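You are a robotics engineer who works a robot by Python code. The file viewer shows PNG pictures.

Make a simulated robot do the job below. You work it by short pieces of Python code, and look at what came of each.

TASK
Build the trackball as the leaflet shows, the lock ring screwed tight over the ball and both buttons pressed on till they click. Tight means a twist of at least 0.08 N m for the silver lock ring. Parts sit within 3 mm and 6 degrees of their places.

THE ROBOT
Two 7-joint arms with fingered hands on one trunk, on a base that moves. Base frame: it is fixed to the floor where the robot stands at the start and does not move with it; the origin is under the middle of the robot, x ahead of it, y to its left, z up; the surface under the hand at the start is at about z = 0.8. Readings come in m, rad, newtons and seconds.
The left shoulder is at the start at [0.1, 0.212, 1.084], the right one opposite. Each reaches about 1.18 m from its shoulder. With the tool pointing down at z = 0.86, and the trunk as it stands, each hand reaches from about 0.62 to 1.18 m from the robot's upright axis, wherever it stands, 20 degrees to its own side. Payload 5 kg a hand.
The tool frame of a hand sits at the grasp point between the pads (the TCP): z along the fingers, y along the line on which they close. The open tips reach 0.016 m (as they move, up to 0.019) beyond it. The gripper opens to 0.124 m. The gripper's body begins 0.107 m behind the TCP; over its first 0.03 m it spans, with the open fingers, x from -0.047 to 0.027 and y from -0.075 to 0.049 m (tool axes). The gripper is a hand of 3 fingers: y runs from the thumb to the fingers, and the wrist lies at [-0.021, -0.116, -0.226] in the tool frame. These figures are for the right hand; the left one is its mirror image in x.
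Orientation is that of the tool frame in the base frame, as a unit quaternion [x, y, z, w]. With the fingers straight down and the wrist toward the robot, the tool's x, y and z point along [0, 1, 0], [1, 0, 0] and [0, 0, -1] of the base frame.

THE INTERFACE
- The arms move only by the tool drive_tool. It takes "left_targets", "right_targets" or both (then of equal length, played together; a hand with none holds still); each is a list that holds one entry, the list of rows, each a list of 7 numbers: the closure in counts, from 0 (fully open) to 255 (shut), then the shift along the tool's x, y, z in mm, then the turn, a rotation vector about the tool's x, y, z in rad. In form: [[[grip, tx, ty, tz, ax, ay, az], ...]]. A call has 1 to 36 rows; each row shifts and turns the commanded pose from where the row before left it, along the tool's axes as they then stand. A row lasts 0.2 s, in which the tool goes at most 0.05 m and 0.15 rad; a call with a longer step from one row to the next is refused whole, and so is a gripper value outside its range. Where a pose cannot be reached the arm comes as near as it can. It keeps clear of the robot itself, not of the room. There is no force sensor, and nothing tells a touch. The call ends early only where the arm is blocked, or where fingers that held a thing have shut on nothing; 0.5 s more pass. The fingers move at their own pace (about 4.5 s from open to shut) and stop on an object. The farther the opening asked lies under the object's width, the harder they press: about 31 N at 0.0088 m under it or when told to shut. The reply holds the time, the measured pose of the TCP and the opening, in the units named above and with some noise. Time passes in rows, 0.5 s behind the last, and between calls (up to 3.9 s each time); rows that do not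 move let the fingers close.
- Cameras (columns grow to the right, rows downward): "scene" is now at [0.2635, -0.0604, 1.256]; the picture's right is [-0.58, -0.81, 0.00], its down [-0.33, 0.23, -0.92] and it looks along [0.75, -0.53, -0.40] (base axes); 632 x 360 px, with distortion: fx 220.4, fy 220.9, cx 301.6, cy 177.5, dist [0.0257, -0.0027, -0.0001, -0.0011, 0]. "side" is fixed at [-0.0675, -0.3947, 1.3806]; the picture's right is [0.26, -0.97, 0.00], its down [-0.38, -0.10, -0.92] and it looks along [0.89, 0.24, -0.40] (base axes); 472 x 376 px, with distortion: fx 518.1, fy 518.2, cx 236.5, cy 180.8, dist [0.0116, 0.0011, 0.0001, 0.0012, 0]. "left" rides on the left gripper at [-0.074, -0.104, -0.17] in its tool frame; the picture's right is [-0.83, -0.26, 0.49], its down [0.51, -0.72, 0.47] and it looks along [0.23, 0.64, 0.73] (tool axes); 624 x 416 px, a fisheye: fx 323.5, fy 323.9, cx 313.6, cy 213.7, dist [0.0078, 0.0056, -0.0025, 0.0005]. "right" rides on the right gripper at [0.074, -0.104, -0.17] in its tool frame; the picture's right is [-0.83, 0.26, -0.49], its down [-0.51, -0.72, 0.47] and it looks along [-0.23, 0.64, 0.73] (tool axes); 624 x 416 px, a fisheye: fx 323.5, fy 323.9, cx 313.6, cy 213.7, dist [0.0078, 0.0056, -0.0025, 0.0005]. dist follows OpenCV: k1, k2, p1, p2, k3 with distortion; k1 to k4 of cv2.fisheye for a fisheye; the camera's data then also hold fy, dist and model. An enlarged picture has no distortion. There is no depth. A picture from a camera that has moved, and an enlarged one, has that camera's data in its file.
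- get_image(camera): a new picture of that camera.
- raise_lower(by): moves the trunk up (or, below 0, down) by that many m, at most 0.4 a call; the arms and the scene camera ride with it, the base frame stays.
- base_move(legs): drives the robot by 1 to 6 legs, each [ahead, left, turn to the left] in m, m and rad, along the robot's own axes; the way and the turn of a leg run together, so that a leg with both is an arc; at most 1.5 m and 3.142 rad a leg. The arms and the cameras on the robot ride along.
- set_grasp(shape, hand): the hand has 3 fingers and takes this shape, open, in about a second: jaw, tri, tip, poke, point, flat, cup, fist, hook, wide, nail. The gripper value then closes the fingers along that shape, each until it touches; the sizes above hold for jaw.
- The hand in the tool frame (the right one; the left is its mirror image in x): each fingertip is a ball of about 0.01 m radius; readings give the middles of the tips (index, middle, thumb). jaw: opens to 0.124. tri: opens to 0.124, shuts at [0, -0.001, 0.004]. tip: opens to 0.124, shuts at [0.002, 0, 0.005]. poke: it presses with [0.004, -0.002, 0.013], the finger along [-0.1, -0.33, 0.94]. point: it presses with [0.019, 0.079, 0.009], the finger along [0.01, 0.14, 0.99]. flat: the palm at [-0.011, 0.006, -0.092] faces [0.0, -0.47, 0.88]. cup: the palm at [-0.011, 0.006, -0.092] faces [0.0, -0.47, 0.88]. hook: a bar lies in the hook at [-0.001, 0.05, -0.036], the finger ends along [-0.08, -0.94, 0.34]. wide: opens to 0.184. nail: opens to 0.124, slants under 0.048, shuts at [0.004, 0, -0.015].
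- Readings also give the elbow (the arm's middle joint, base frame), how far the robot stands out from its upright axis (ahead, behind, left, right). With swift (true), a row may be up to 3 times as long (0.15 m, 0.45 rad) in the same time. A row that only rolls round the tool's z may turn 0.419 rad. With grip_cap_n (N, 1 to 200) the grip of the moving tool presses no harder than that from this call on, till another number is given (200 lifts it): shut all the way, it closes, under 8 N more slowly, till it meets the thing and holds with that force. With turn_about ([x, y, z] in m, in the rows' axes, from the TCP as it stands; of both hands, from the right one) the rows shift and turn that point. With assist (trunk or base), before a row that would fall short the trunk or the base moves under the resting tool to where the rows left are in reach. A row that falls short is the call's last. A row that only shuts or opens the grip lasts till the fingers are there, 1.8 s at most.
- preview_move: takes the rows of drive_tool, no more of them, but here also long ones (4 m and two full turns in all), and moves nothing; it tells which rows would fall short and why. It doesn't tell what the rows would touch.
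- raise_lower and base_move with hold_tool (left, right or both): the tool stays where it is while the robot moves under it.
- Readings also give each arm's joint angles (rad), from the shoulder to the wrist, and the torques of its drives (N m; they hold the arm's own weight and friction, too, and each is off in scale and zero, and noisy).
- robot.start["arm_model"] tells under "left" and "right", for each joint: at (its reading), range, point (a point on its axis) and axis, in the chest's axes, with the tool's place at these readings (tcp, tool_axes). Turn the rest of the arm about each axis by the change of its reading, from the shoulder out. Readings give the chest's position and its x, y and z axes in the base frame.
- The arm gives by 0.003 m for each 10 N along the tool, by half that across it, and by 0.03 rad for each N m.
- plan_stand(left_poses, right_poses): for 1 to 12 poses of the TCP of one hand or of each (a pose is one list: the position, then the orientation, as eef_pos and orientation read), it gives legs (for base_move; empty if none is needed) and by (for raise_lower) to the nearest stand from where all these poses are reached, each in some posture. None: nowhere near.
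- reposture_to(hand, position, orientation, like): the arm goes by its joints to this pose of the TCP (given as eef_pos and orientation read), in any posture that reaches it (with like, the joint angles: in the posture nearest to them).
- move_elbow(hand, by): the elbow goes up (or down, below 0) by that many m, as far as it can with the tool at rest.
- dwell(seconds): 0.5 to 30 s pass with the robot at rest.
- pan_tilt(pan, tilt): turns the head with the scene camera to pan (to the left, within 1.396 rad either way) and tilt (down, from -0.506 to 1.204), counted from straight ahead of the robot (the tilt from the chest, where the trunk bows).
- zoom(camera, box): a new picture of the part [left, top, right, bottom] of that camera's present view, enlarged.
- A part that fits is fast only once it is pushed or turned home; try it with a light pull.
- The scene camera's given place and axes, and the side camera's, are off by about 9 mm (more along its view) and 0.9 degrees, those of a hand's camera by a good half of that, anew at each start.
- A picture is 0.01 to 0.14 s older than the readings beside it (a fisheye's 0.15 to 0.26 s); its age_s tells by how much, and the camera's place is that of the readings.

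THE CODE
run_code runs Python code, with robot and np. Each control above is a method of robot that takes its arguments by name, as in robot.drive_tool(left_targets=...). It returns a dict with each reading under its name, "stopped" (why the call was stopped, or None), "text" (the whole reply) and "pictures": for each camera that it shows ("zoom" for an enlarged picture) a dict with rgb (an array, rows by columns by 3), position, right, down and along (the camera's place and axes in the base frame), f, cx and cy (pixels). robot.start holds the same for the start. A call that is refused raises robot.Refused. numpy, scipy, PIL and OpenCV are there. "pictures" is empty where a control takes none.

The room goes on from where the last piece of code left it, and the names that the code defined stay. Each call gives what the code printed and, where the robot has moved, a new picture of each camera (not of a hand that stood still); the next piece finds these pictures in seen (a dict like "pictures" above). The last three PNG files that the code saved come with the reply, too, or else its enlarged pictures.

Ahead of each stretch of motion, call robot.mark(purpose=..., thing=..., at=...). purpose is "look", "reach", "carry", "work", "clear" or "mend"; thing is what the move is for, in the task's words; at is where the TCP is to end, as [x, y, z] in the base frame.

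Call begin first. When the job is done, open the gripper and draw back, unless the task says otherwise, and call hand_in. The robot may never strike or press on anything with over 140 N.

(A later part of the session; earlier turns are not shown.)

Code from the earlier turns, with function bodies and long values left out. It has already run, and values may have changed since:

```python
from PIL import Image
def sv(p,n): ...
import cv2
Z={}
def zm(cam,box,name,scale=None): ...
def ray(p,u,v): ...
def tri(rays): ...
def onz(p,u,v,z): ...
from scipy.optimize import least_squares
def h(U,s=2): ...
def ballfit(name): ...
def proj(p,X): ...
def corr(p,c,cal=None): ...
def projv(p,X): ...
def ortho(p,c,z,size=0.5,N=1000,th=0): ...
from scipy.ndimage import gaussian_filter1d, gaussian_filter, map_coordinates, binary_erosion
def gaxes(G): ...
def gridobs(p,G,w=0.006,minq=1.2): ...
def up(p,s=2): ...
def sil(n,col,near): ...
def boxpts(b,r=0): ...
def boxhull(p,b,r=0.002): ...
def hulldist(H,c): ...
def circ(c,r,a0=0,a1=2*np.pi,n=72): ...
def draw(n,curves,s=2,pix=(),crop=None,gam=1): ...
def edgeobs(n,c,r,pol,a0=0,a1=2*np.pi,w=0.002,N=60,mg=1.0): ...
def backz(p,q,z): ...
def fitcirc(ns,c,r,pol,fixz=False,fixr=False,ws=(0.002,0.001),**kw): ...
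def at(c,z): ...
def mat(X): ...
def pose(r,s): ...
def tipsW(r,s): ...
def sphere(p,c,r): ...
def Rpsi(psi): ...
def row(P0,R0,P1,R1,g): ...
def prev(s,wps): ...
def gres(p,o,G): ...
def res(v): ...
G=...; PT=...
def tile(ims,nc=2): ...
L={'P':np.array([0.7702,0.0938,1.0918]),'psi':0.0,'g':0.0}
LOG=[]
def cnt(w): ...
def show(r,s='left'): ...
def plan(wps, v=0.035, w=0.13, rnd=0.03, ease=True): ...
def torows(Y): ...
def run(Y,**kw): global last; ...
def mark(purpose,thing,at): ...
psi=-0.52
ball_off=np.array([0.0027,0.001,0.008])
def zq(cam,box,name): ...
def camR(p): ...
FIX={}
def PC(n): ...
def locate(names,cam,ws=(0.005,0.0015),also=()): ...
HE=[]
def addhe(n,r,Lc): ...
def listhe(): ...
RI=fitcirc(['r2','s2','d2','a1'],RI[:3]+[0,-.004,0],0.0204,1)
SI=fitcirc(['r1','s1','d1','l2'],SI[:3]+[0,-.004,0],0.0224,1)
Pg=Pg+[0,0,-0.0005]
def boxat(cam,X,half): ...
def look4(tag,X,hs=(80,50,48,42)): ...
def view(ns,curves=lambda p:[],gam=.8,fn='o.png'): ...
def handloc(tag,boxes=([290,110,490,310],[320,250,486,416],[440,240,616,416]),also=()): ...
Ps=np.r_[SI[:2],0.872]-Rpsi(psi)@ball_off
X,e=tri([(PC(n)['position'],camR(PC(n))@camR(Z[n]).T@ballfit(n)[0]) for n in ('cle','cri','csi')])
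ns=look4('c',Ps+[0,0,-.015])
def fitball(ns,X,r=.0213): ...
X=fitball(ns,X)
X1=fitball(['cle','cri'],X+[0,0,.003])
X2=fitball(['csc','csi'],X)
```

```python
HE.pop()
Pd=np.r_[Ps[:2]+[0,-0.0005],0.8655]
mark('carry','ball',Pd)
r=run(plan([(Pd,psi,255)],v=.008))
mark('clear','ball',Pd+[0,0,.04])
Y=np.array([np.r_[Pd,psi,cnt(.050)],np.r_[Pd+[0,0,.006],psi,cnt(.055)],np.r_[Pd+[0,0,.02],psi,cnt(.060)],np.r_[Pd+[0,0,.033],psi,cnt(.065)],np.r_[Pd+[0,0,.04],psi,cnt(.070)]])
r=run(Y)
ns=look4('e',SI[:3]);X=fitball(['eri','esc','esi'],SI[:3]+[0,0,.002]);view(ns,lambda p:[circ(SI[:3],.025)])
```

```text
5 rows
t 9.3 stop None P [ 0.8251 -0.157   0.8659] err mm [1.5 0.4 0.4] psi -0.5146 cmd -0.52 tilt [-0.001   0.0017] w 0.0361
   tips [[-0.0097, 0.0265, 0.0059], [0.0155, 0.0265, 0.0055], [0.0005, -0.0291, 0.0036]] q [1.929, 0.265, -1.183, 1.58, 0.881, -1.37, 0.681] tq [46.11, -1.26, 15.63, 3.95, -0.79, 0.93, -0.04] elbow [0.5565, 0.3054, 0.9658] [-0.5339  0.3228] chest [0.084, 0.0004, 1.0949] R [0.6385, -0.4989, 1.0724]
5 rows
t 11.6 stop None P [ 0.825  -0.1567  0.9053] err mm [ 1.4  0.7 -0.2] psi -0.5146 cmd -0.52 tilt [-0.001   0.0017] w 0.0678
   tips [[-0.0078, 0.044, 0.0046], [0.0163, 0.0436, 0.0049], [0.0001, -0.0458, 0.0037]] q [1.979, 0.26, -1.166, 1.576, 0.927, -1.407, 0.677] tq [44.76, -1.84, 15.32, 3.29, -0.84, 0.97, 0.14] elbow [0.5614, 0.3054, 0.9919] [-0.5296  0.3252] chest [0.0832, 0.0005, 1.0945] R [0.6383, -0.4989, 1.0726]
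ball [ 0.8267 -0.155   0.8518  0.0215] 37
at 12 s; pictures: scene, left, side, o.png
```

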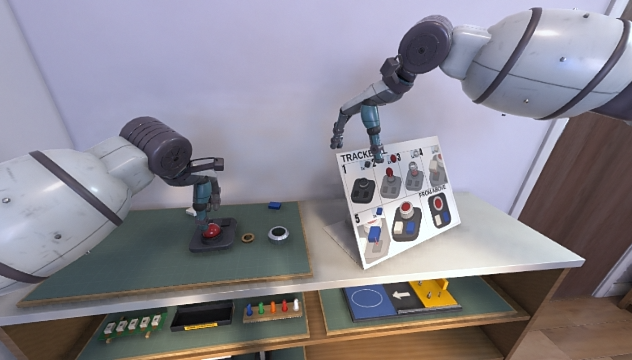

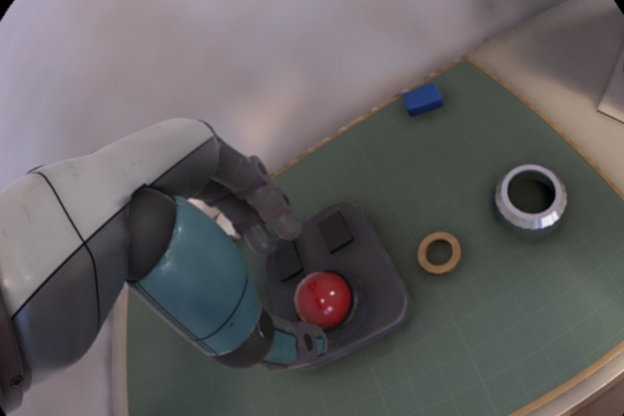

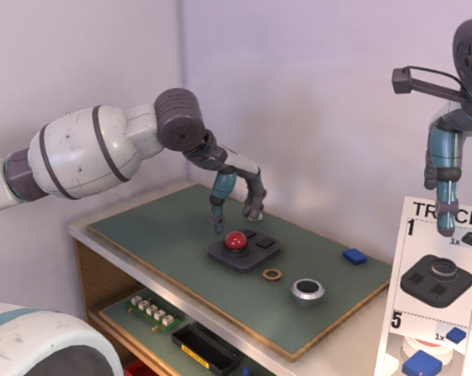

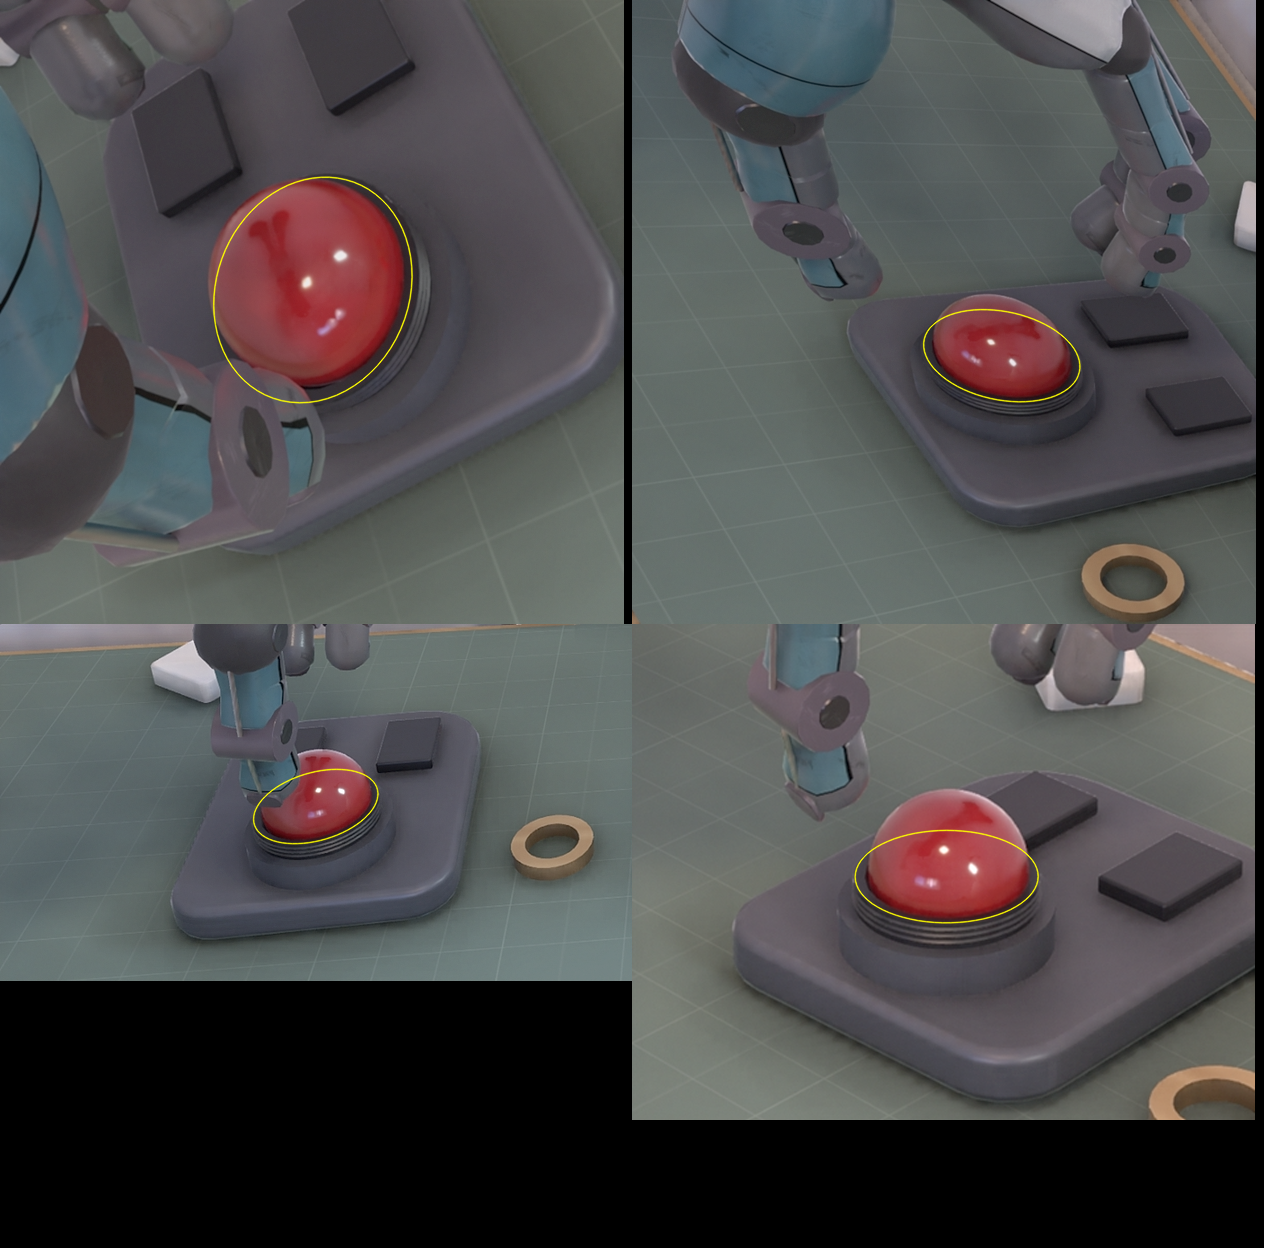

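```python
bias=np.array([.001,.0006,.0003])
psi=-0.45; ring_off=np.array([.0027,.0005,0])
Pg=np.r_[RI[:2],0.8305]-Rpsi(psi)@ring_off-bias
mark('reach','lock ring',Pg)
Y=plan([(np.r_[Pg[:2],0.888],psi,cnt(.084)),(Pg,psi,cnt(.074))],v=.03,rnd=.025)
Y=np.vstack([Y,np.r_[Pg,psi,255]]);print(Y.round(3))
r=run(Y,grip_cap_n=10)
ns=look4('f',RI[:3]);handloc('f',also=['fle']);listhe()
view(ns,lambda p:[circ(RI[:3],RI[3])])
```

```text
[[ 8.20000e-01 -1.63000e-01  9.05000e-01 -5.17000e-01  1.10001e+02]
 [ 8.10000e-01 -1.81000e-01  9.03000e-01 -5.10000e-01  1.06857e+02]
 [ 7.96000e-01 -2.04000e-01  9.00000e-01 -5.00000e-01  1.02666e+02]
 [ 7.83000e-01 -2.27000e-01  8.98000e-01 -4.89000e-01  9.84750e+01]
 [ 7.69000e-01 -2.51000e-01  8.95000e-01 -4.79000e-01  9.42840e+01]
 [ 7.56000e-01 -2.74000e-01  8.93000e-01 -4.69000e-01  9.00930e+01]
 [ 7.42000e-01 -2.97000e-01  8.90000e-01 -4.59000e-01  8.59740e+01]
 [ 7.32000e-01 -3.15000e-01  8.81000e-01 -4.51000e-01  8.52600e+01]
 [ 7.30000e-01 -3.18000e-01  8.57000e-01 -4.50000e-01  9.31850e+01]
 [ 7.30000e-01 -3.18000e-01  8.37000e-01 -4.50000e-01  1.00410e+02]
 [ 7.30000e-01 -3.18000e-01  8.30000e-01 -4.50000e-01  1.02823e+02]
 [ 7.30000e-01 -3.18000e-01  8.30000e-01 -4.50000e-01  2.55000e+02]]
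12 rows
t 18.2 stop None P [ 0.7315 -0.3181  0.8303] err mm [ 1.1 -0.3  0.1] psi -0.4508 cmd -0.45 tilt [0.0017 0.0011] w 0.0
   tips [[-0.0078, 0.0058, 0.006], [0.0161, 0.0058, 0.0048], [0.0001, -0.0109, 0.0035]] q [1.92, 0.0, -1.309, 1.55, 0.728, -1.464, 0.986] tq [42.71, -4.96, 15.81, 4.94, -1.06, 0.8, 0.03] elbow [0.5614, 0.1748, 0.9547] [-0.4649  0.2118] chest [0.0834, -0.0002, 1.0945] R [0.6385, -0.4989, 1.0724]
left n 48 med 0.29 cam shift [ 1.2  0.5 -0.4] rot [-0.2 -0.3 -0.9] shift at TCP [ 1.2  0.4 -0.4]
0.0 cmd [ -84.1 -105.1 -164.7] [-0.5523 -0.8438 -2.5186] meas [ -83.1 -105.1 -164.2] [-0.5523 -0.8438 -2.5186]
-0.52 cmd [ -82.4 -105.7 -166.3] [-0.5584 -0.84   -2.5208] meas [ -81.9 -104.1 -165.3] [-0.5545 -0.8395 -2.5195]
-0.52 cmd [ -82.9 -105.3 -164.8] [-0.5581 -0.8463 -2.5206] meas [ -83.  -106.1 -164.2] [-0.5496 -0.848  -2.518 ]
-0.45 cmd [ -83.2 -104.1 -164.9] [-0.5554 -0.8396 -2.5181] meas [ -83.3 -105.4 -164.7] [-0.5551 -0.8421 -2.5189]
at 18 s; pictures: scene, left, side, o.png
```

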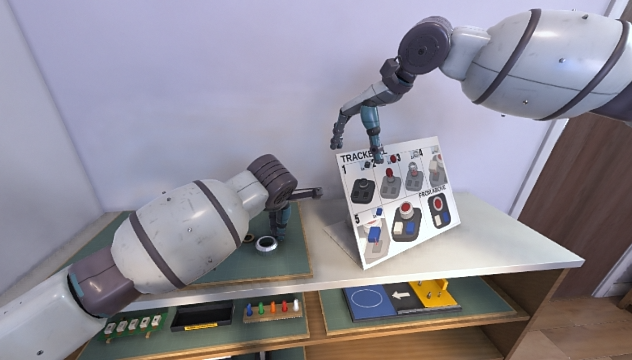

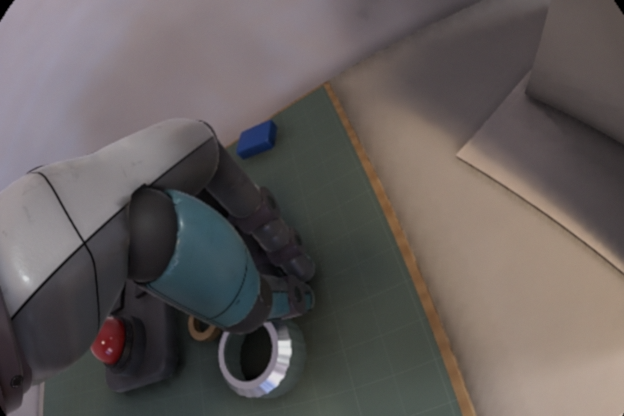

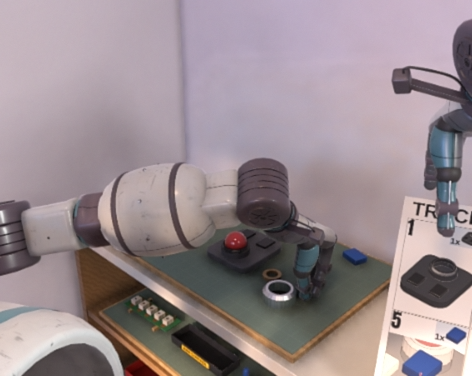

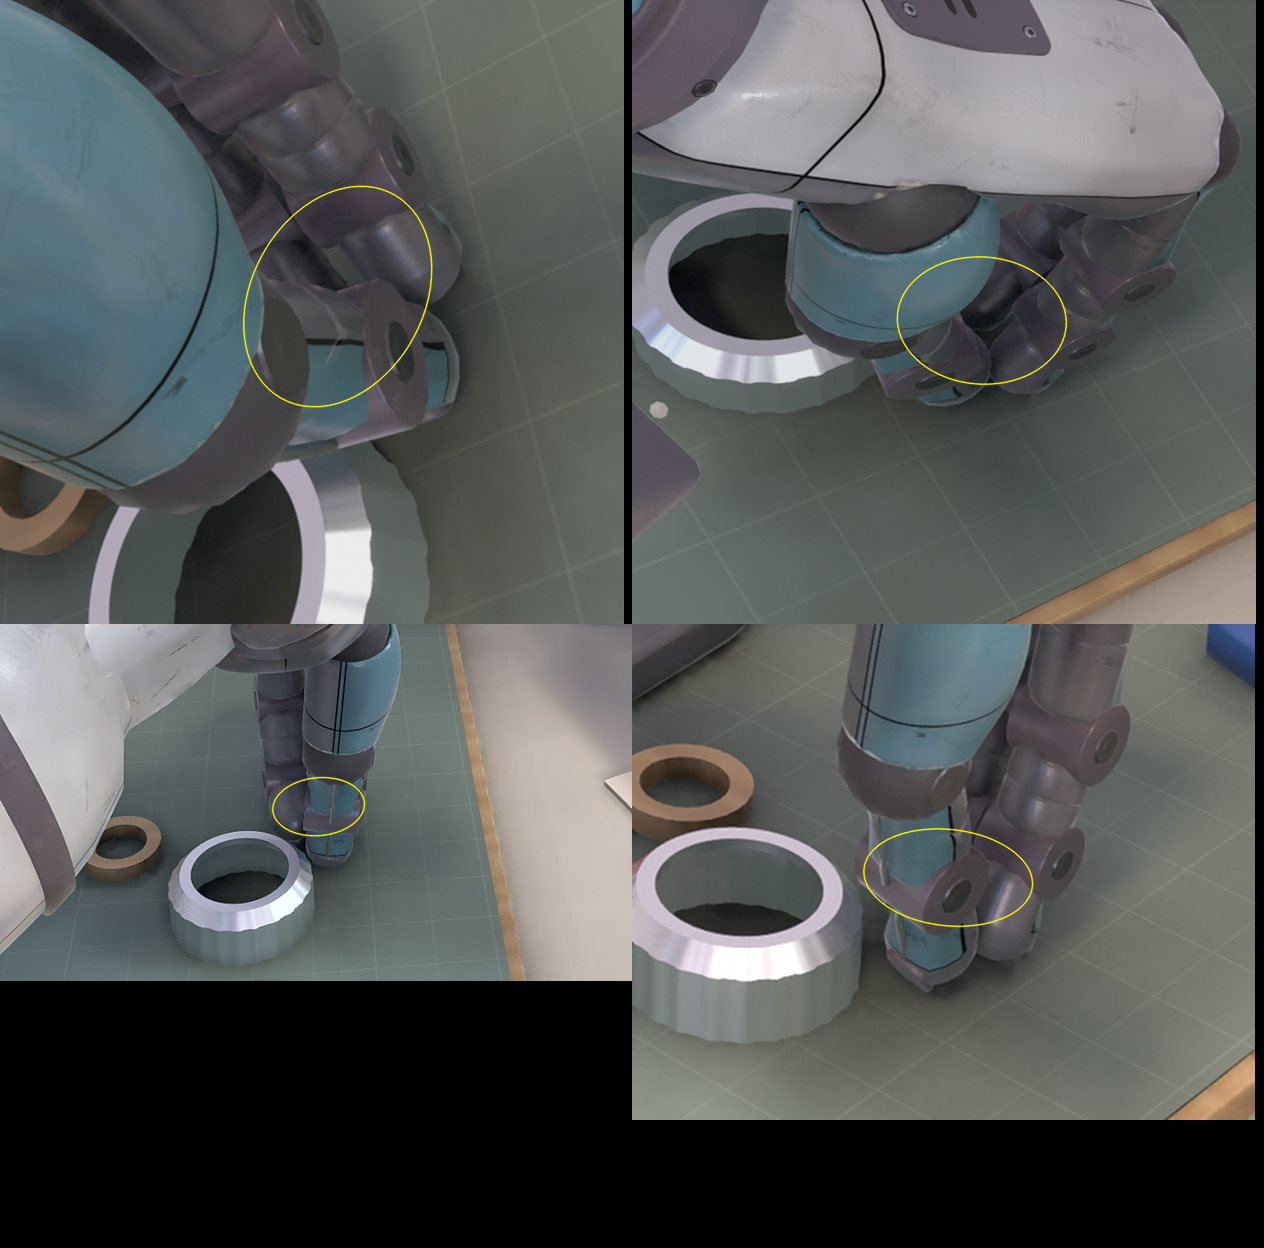

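```python
RI0=RI.copy()
c=tri([ray(PC('fsc'),240,871-624),ray(PC('fsi'),(739-632)/1.32,(888-624)/1.32)])[0];print(c)
ns=look4('g',c);FIX['gle']=FIX['fle']
RI=fitcirc(['gsc','gsi','gri','gle'],c,.0203,1)
print('in tool',Rpsi(psi).T@(RI[:3]-L['P']),'mat',mat(RI),'stand',mat(PT['ball']))
t=tipsW(last,'left')
view(ns,lambda p:[circ(RI[:3],RI[3]),circ(at(RI,G[2]),.03),circ(at(PT['ball'],G[2]),.0175)]+[sphere(p,x,.009) for x in t])
print(last['text'])
```

```text
[ 0.71617656 -0.26678257  0.83538602]
[ 0.7159 -0.2666  0.8363  0.0203] [60, 60, 42, 46] 0.29
in tool [ 0.03982174 -0.03530297 -0.00607764] mat [-0.1119 -0.095 ] stand [-0.0684 -0.0396]
clock: 18.2
left_eef_pos: [0.7315, -0.3181, 0.8303]
left_orientation: [0.847, 0.531, 0.0, -0.001]
left_width: 0.0
left_shape: jaw
left_fingertips: [[-0.0078, 0.0058, 0.006], [0.0161, 0.0058, 0.0048], [0.0001, -0.0109, 0.0035]]
left_joint angles: [1.92, 0.0, -1.309, 1.55, 0.728, -1.464, 0.986]
left_joint torques: [42.71, -4.96, 15.81, 4.94, -1.06, 0.8, 0.03]
left_elbow: [0.5614, 0.1748, 0.9547]
right_eef_pos: [0.6385, -0.4989, 1.0724]
right_orientation: [0.707, 0.707, 0.0, 0.0]
right_width: 0.1236
right_shape: jaw
right_fingertips: [[0.0085, 0.0711, 0.0042], [-0.0165, 0.0708, 0.0048], [0.0002, -0.0715, 0.0017]]
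right_joint angles: [0.721, 1.749, 0.264, 1.983, 1.592, -1.234, 0.48]
right_joint torques: [16.9, 35.17, 15.69, -6.42, -0.05, 1.09, -0.03]
right_elbow: [0.1268, -0.6823, 1.1796]
left joints allow a turn about the tool's z of: [2.443, -1.745]
trunk travel left (down, up): [-0.272, 0.291]
robot x, y, heading: [-0.0007, 0.0026, -0.004]
stands out: [0.795, 0.297, 0.283, 0.766]
chest position: [0.0834, -0.0002, 1.0945]
chest axes: [[0.8063, 0.0, -0.5916], [0.0, 1.0, 0.0], [0.5916, 0.0, 0.8063]]
head pan, tilt: [-0.618, 0.414]
at 18 s; pictures: o.png
```

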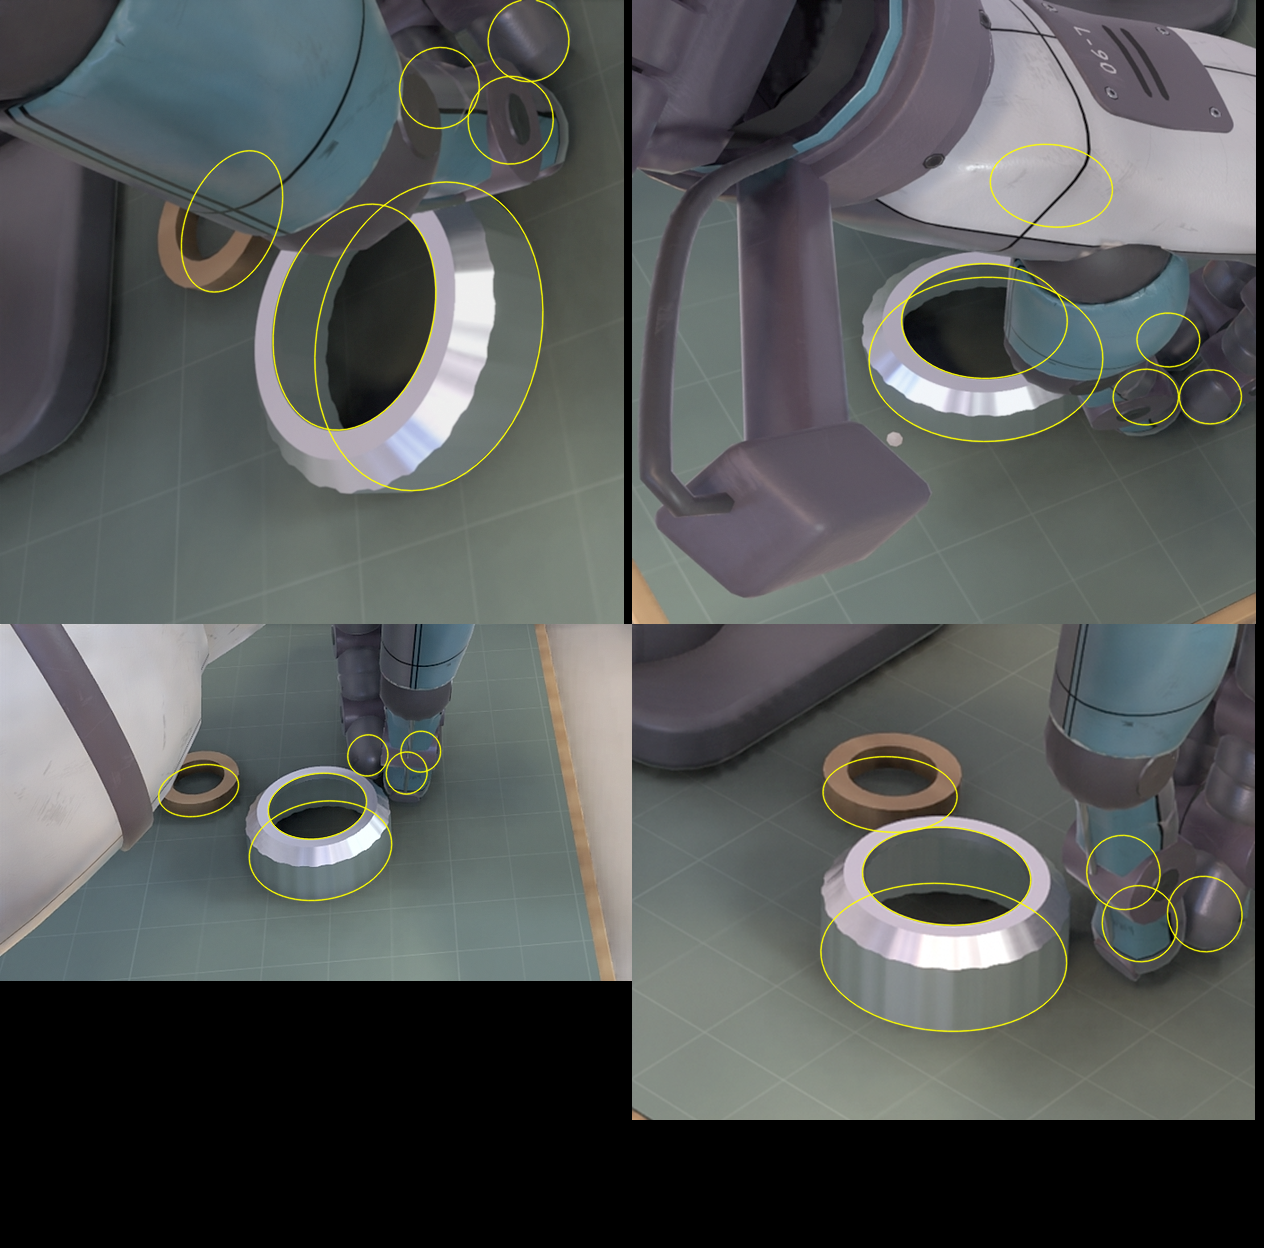

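```python
def toolview(n,P,R,plane,off,c,half=.03,N=600,gam=.55):
    # resample picture n onto a plane of the tool frame: plane 'yz' (x=off) or 'xz' (y=off) or 'xy'
    a=(np.arange(N)-N/2+.5)*2*half/N;U,V=np.meshgrid(a+c[0],a+c[1]);O=np.full_like(U,off)
    T={'yz':(O,U,V),'xz':(U,O,V),'xy':(U,V,O)}[plane];X=P+np.stack(T,-1)@R.T
    p=PC(n);q=projv(p,X).astype(np.float32);im=cv2.remap(p['rgb'],q[...,0],q[...,1],cv2.INTER_CUBIC);im=(255*(im/255.)**gam).astype(np.uint8)
    o=im.copy()
    for k in range(-20,21):
        for ax in(0,1):
            x=int(round((k*.01-c[ax])/(2*half)*N+N/2))
            if 0<=x<N:
                cv2.line(o,*(((x,0),(x,N)) if ax==0 else((0,x),(N,x))),(255,255,0),1)
                for j in(im,o):cv2.putText(j,str(k*10),(x+2,12) if ax==0 else(2,x-2),0,.45,(255,255,0),1)
    return (0.7*im+0.3*o).astype(np.uint8)
r0=LOG[0][1];P,R=pose(r0,'left');P=LOG[0][0]['P']+bias
r1=LOG[1][1];P1,R1=pose(r1,'left')
ims=[toolview('a4',P,R,'yz',0,(-.045,0)),toolview('a5',P,R,'xz',-.047,(0,0)),toolview('bsi',P1,R1,'yz',0,(-.03,0)),toolview('bri',P1,R1,'yz',0,(-.03,0))]
Image.fromarray(tile(ims)).save('o.png')
RC=fitcirc(['gsc','gsi','gri','gle'],at(RI,RI[2]-.006),.03,-1,a0=-3.0,a1=-2.0,ws=(.003,.002))
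```

```text
[ 0.7155 -0.2669  0.8307  0.0295] [60, 60, 60, 60] 1.0
at 18 s; pictures: o.png
```

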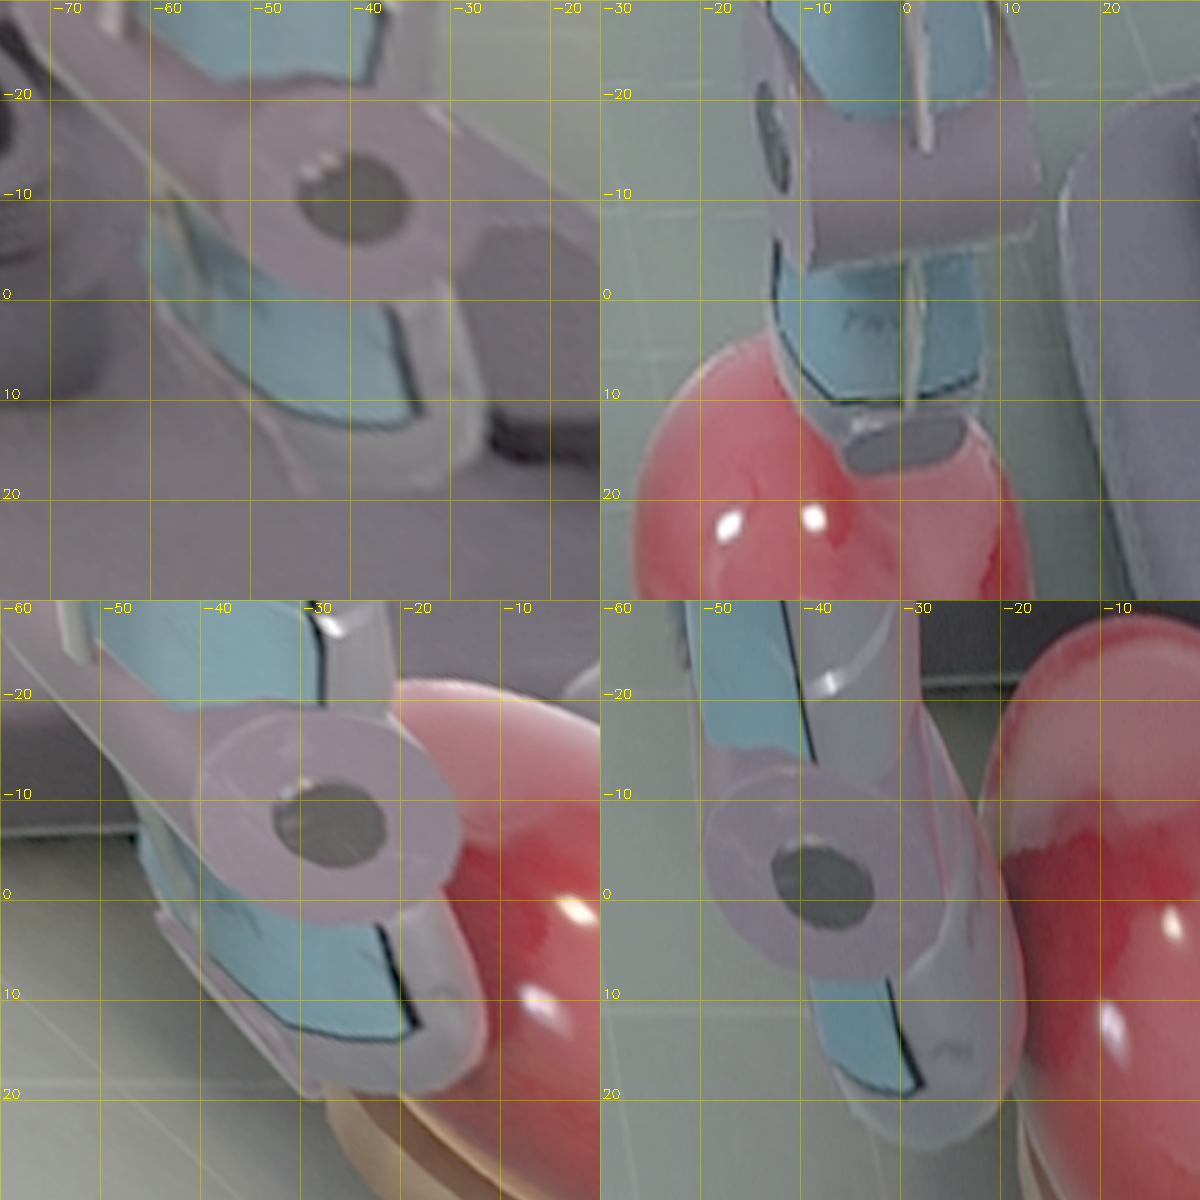

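```python
ring_off=np.array([.002,.001,0])
P0=L['P'].copy()
Pg=np.r_[RI[:2],0.8322]-Rpsi(psi)@ring_off-bias
mark('mend','lock ring',Pg)
Y=plan([(P0+[0,0,.045],psi,cnt(.018)),(np.r_[Pg[:2],0.872],psi,cnt(.078)),(Pg,psi,cnt(.076))],v=.018,rnd=.015)
Y=np.vstack([Y,np.r_[Pg,psi,cnt(.060)]]);print(Y.round(3))
r=run(Y,grip_cap_n=25)
ns=look4('h',RI[:3]);handloc('h',also=['hle']);listhe()
RIh=fitcirc(['hsi','hri','hle'],RI[:3],.0203,1)
t=tipsW(last,'left')
view(ns,lambda p:[circ(RI[:3],RI[3])])
```

```text
[[  0.73   -0.318   0.834  -0.45  251.579]
 [  0.73   -0.318   0.847  -0.45  241.315]
 [  0.73   -0.318   0.863  -0.45  227.63 ]
 [  0.73   -0.316   0.874  -0.45  213.945]
 [  0.728  -0.311   0.875  -0.45  200.259]
 [  0.726  -0.305   0.874  -0.45  186.574]
 [  0.724  -0.3     0.874  -0.45  172.889]
 [  0.722  -0.294   0.874  -0.45  159.204]
 [  0.72   -0.289   0.873  -0.45  145.519]
 [  0.718  -0.283   0.873  -0.45  131.834]
 [  0.716  -0.278   0.873  -0.45  118.148]
 [  0.715  -0.273   0.872  -0.45  104.586]
 [  0.713  -0.269   0.866  -0.45   96.118]
 [  0.713  -0.269   0.849  -0.45   96.907]
 [  0.713  -0.269   0.836  -0.45   98.259]
 [  0.713  -0.269   0.832  -0.45   98.71 ]
 [  0.713  -0.269   0.832  -0.45  131.613]]
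17 rows
t 22.9 stop None P [ 0.7149 -0.2681  0.8325] err mm [1.7 0.5 0.6] psi -0.4508 cmd -0.45 tilt [0.0017 0.0011] w 0.0602
   tips [[-0.009, 0.0388, 0.0053], [0.0153, 0.0405, 0.005], [-0.0003, -0.0395, 0.0038]] q [1.904, 0.101, -1.297, 1.691, 0.738, -1.501, 1.005] tq [40.52, -3.82, 16.55, 4.63, -0.92, 0.72, 0.02] elbow [0.5576, 0.2253, 0.9511] [-0.4932  0.2538] chest [0.0835, -0.0002, 1.0941] R [0.6385, -0.4989, 1.0724]
left n 76 med 0.7 cam shift [ 2.3  1.1 -1.2] rot [-2.8  1.  -2.2] shift at TCP [ 2.2  0.3 -1.4]
0.0 cmd [ -84.1 -105.1 -164.7] [-0.5523 -0.8438 -2.5186] meas [ -83.1 -105.1 -164.2] [-0.5523 -0.8438 -2.5186]
-0.52 cmd [ -82.4 -105.7 -166.3] [-0.5584 -0.84   -2.5208] meas [ -81.9 -104.1 -165.3] [-0.5545 -0.8395 -2.5195]
-0.52 cmd [ -82.9 -105.3 -164.8] [-0.5581 -0.8463 -2.5206] meas [ -83.  -106.1 -164.2] [-0.5496 -0.848  -2.518 ]
-0.45 cmd [ -83.2 -104.1 -164.9] [-0.5554 -0.8396 -2.5181] meas [ -83.3 -105.4 -164.7] [-0.5551 -0.8421 -2.5189]
-0.45 cmd [ -83.  -103.  -164.9] [-0.5526 -0.8423 -2.5186] meas [ -84.1 -104.6 -164.2] [-0.5523 -0.8449 -2.5194]
[ 0.7168 -0.2672  0.8362  0.0203] [53, 60, 60] 0.29
at 23 s; pictures: scene, left, side, o.png
```

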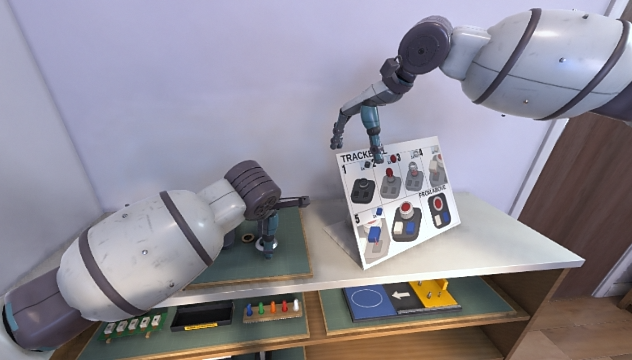

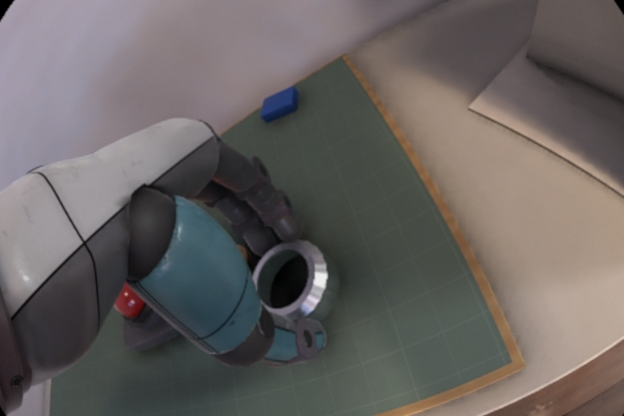

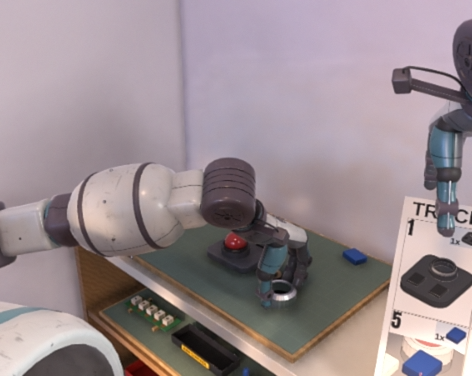

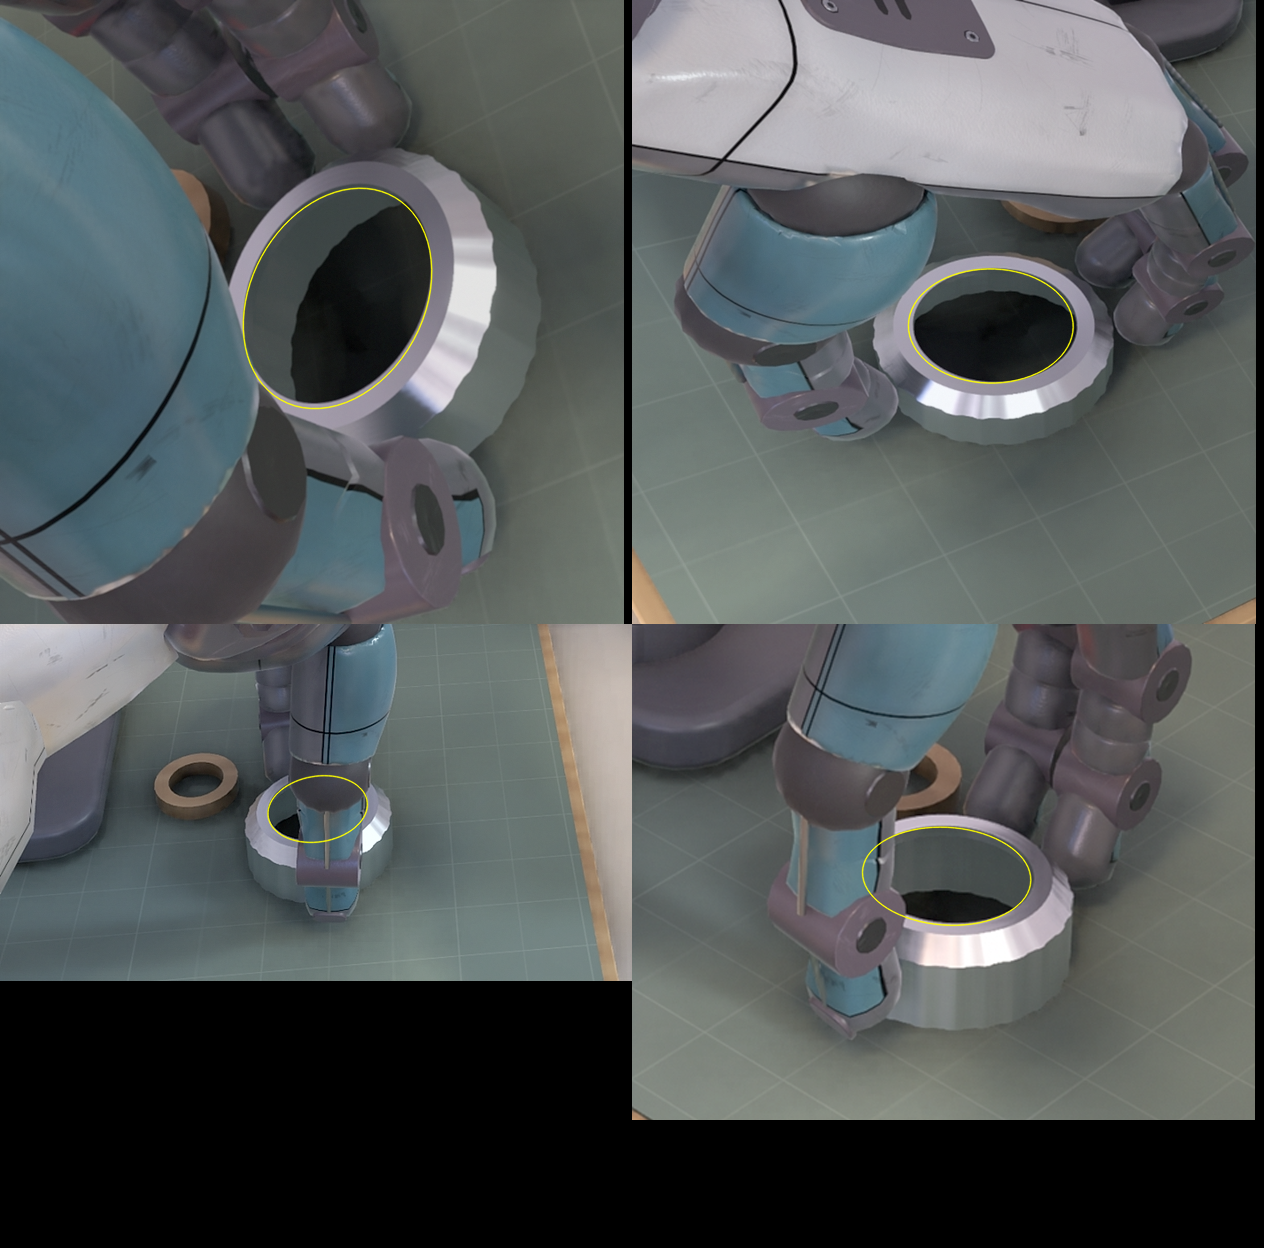

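```python
r=run([np.r_[Pg,psi,cnt(.0545)]])
ns=look4('i',RI[:3]);handloc('i',also=['ile'])
RIh=fitcirc(['isi','iri','ile'],RIh[:3],.0203,1,ws=(.003,.001));print(Rpsi(psi).T@(RIh[:3]-L['P']))
view(ns,lambda p:[circ(RIh[:3],RI[3])])
```

```text
1 rows
t 24.0 stop None P [ 0.715  -0.2682  0.8324] err mm [1.8 0.4 0.5] psi -0.4508 cmd -0.45 tilt [0.0017 0.0011] w 0.0539
   tips [[-0.0089, 0.037, 0.0045], [0.0154, 0.0376, 0.0039], [0.0001, -0.0383, 0.0039]] q [1.904, 0.101, -1.297, 1.691, 0.738, -1.501, 1.005] tq [41.15, -3.79, 14.76, 4.34, -0.94, 0.9, 0.07] elbow [0.5576, 0.2253, 0.9511] [-0.4932  0.2538] chest [0.0835, -0.0002, 1.0941] R [0.6385, -0.4989, 1.0723]
left n 76 med 0.71 cam shift [ 2.2  1.1 -1.1] rot [-2.9  1.3 -2.1] shift at TCP [ 2.   0.3 -1.4]
[ 0.7171 -0.2673  0.8363  0.0204] [54, 60, 59] 0.26
[ 0.0028836   0.00295911 -0.0044407 ]
at 24 s; pictures: scene, left, side, o.png
```

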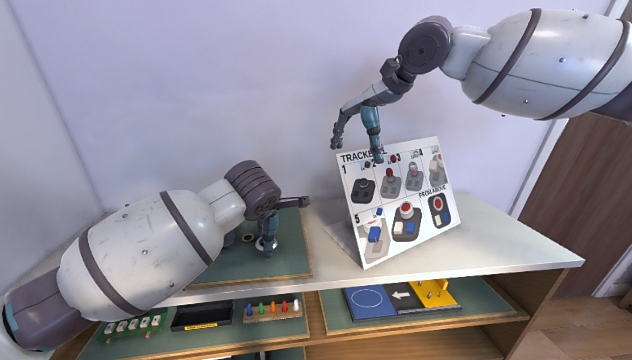

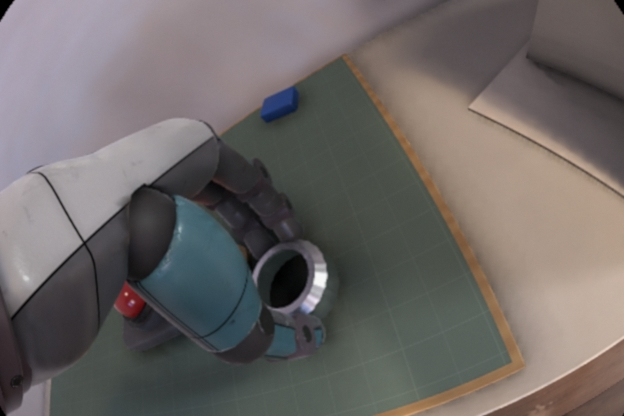

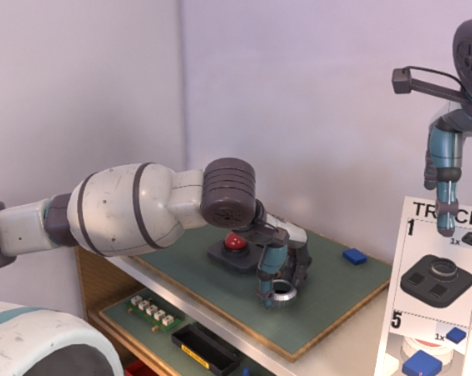

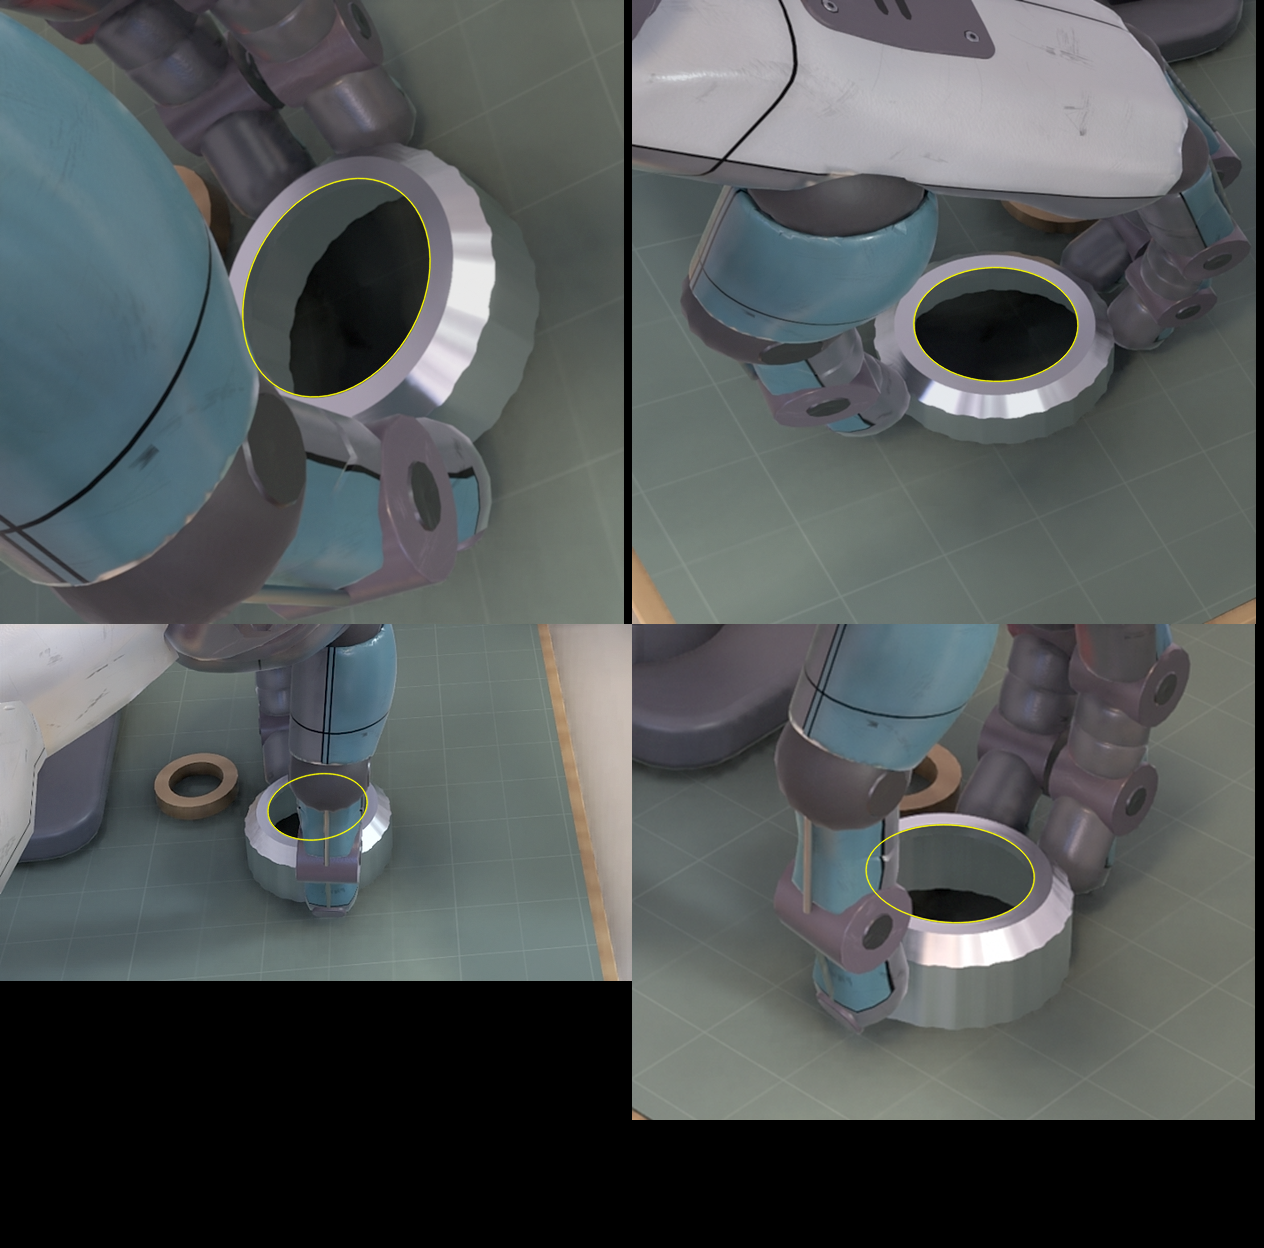

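```python
bias=np.array([.0016,.0005,.0003]); ring_off=np.array([.0017,.0017,0])
def tcp_for(c,z,a): return np.r_[np.array(c)[:2]-(Rpsi(a)@ring_off)[:2]-bias[:2],z]
psi1=1.0
Pt=tcp_for(SI,0.882,psi1)
mark('carry','lock ring',tcp_for(SI,0.866,psi1))
g=L['g']
Y=plan([(np.r_[Pg[:2]+[.01,.01],0.90],psi+.15,g),(np.r_[Pt[:2]-.05,0.915],psi1-.55,g),(np.r_[Pt[:2],0.912],psi1,g),(Pt,psi1,g)],v=.025,rnd=.02)
Y=np.vstack([Y,Y[-1]])
r=run(Y)
c=at(SI,0.8865)
ns=look4('j',c-[0,0,.015]);view(ns,lambda p:[circ(c,RI[3]),circ(SI[:3],.025)])
```

```text
17 rows
t 27.8 stop None P [ 0.8267 -0.1581  0.8818] err mm [ 2.  -0.2 -0.2] psi 1.0032 cmd 1.0 tilt [-0.0011 -0.0038] w 0.0546
   tips [[-0.0089, 0.037, 0.0045], [0.0159, 0.0364, 0.0045], [-0.0001, -0.0391, 0.0044]] q [2.349, -0.031, -1.73, 1.239, 1.248, -1.866, 2.199] tq [45.77, 1.51, 13.17, -3.56, -1.11, -0.65, -0.14] elbow [0.5711, 0.1604, 1.1451] [-0.4493  0.2041] chest [0.0833, -0.0001, 1.0943] R [0.6383, -0.4988, 1.0725]
at 28 s; pictures: scene, left, side, o.png
```

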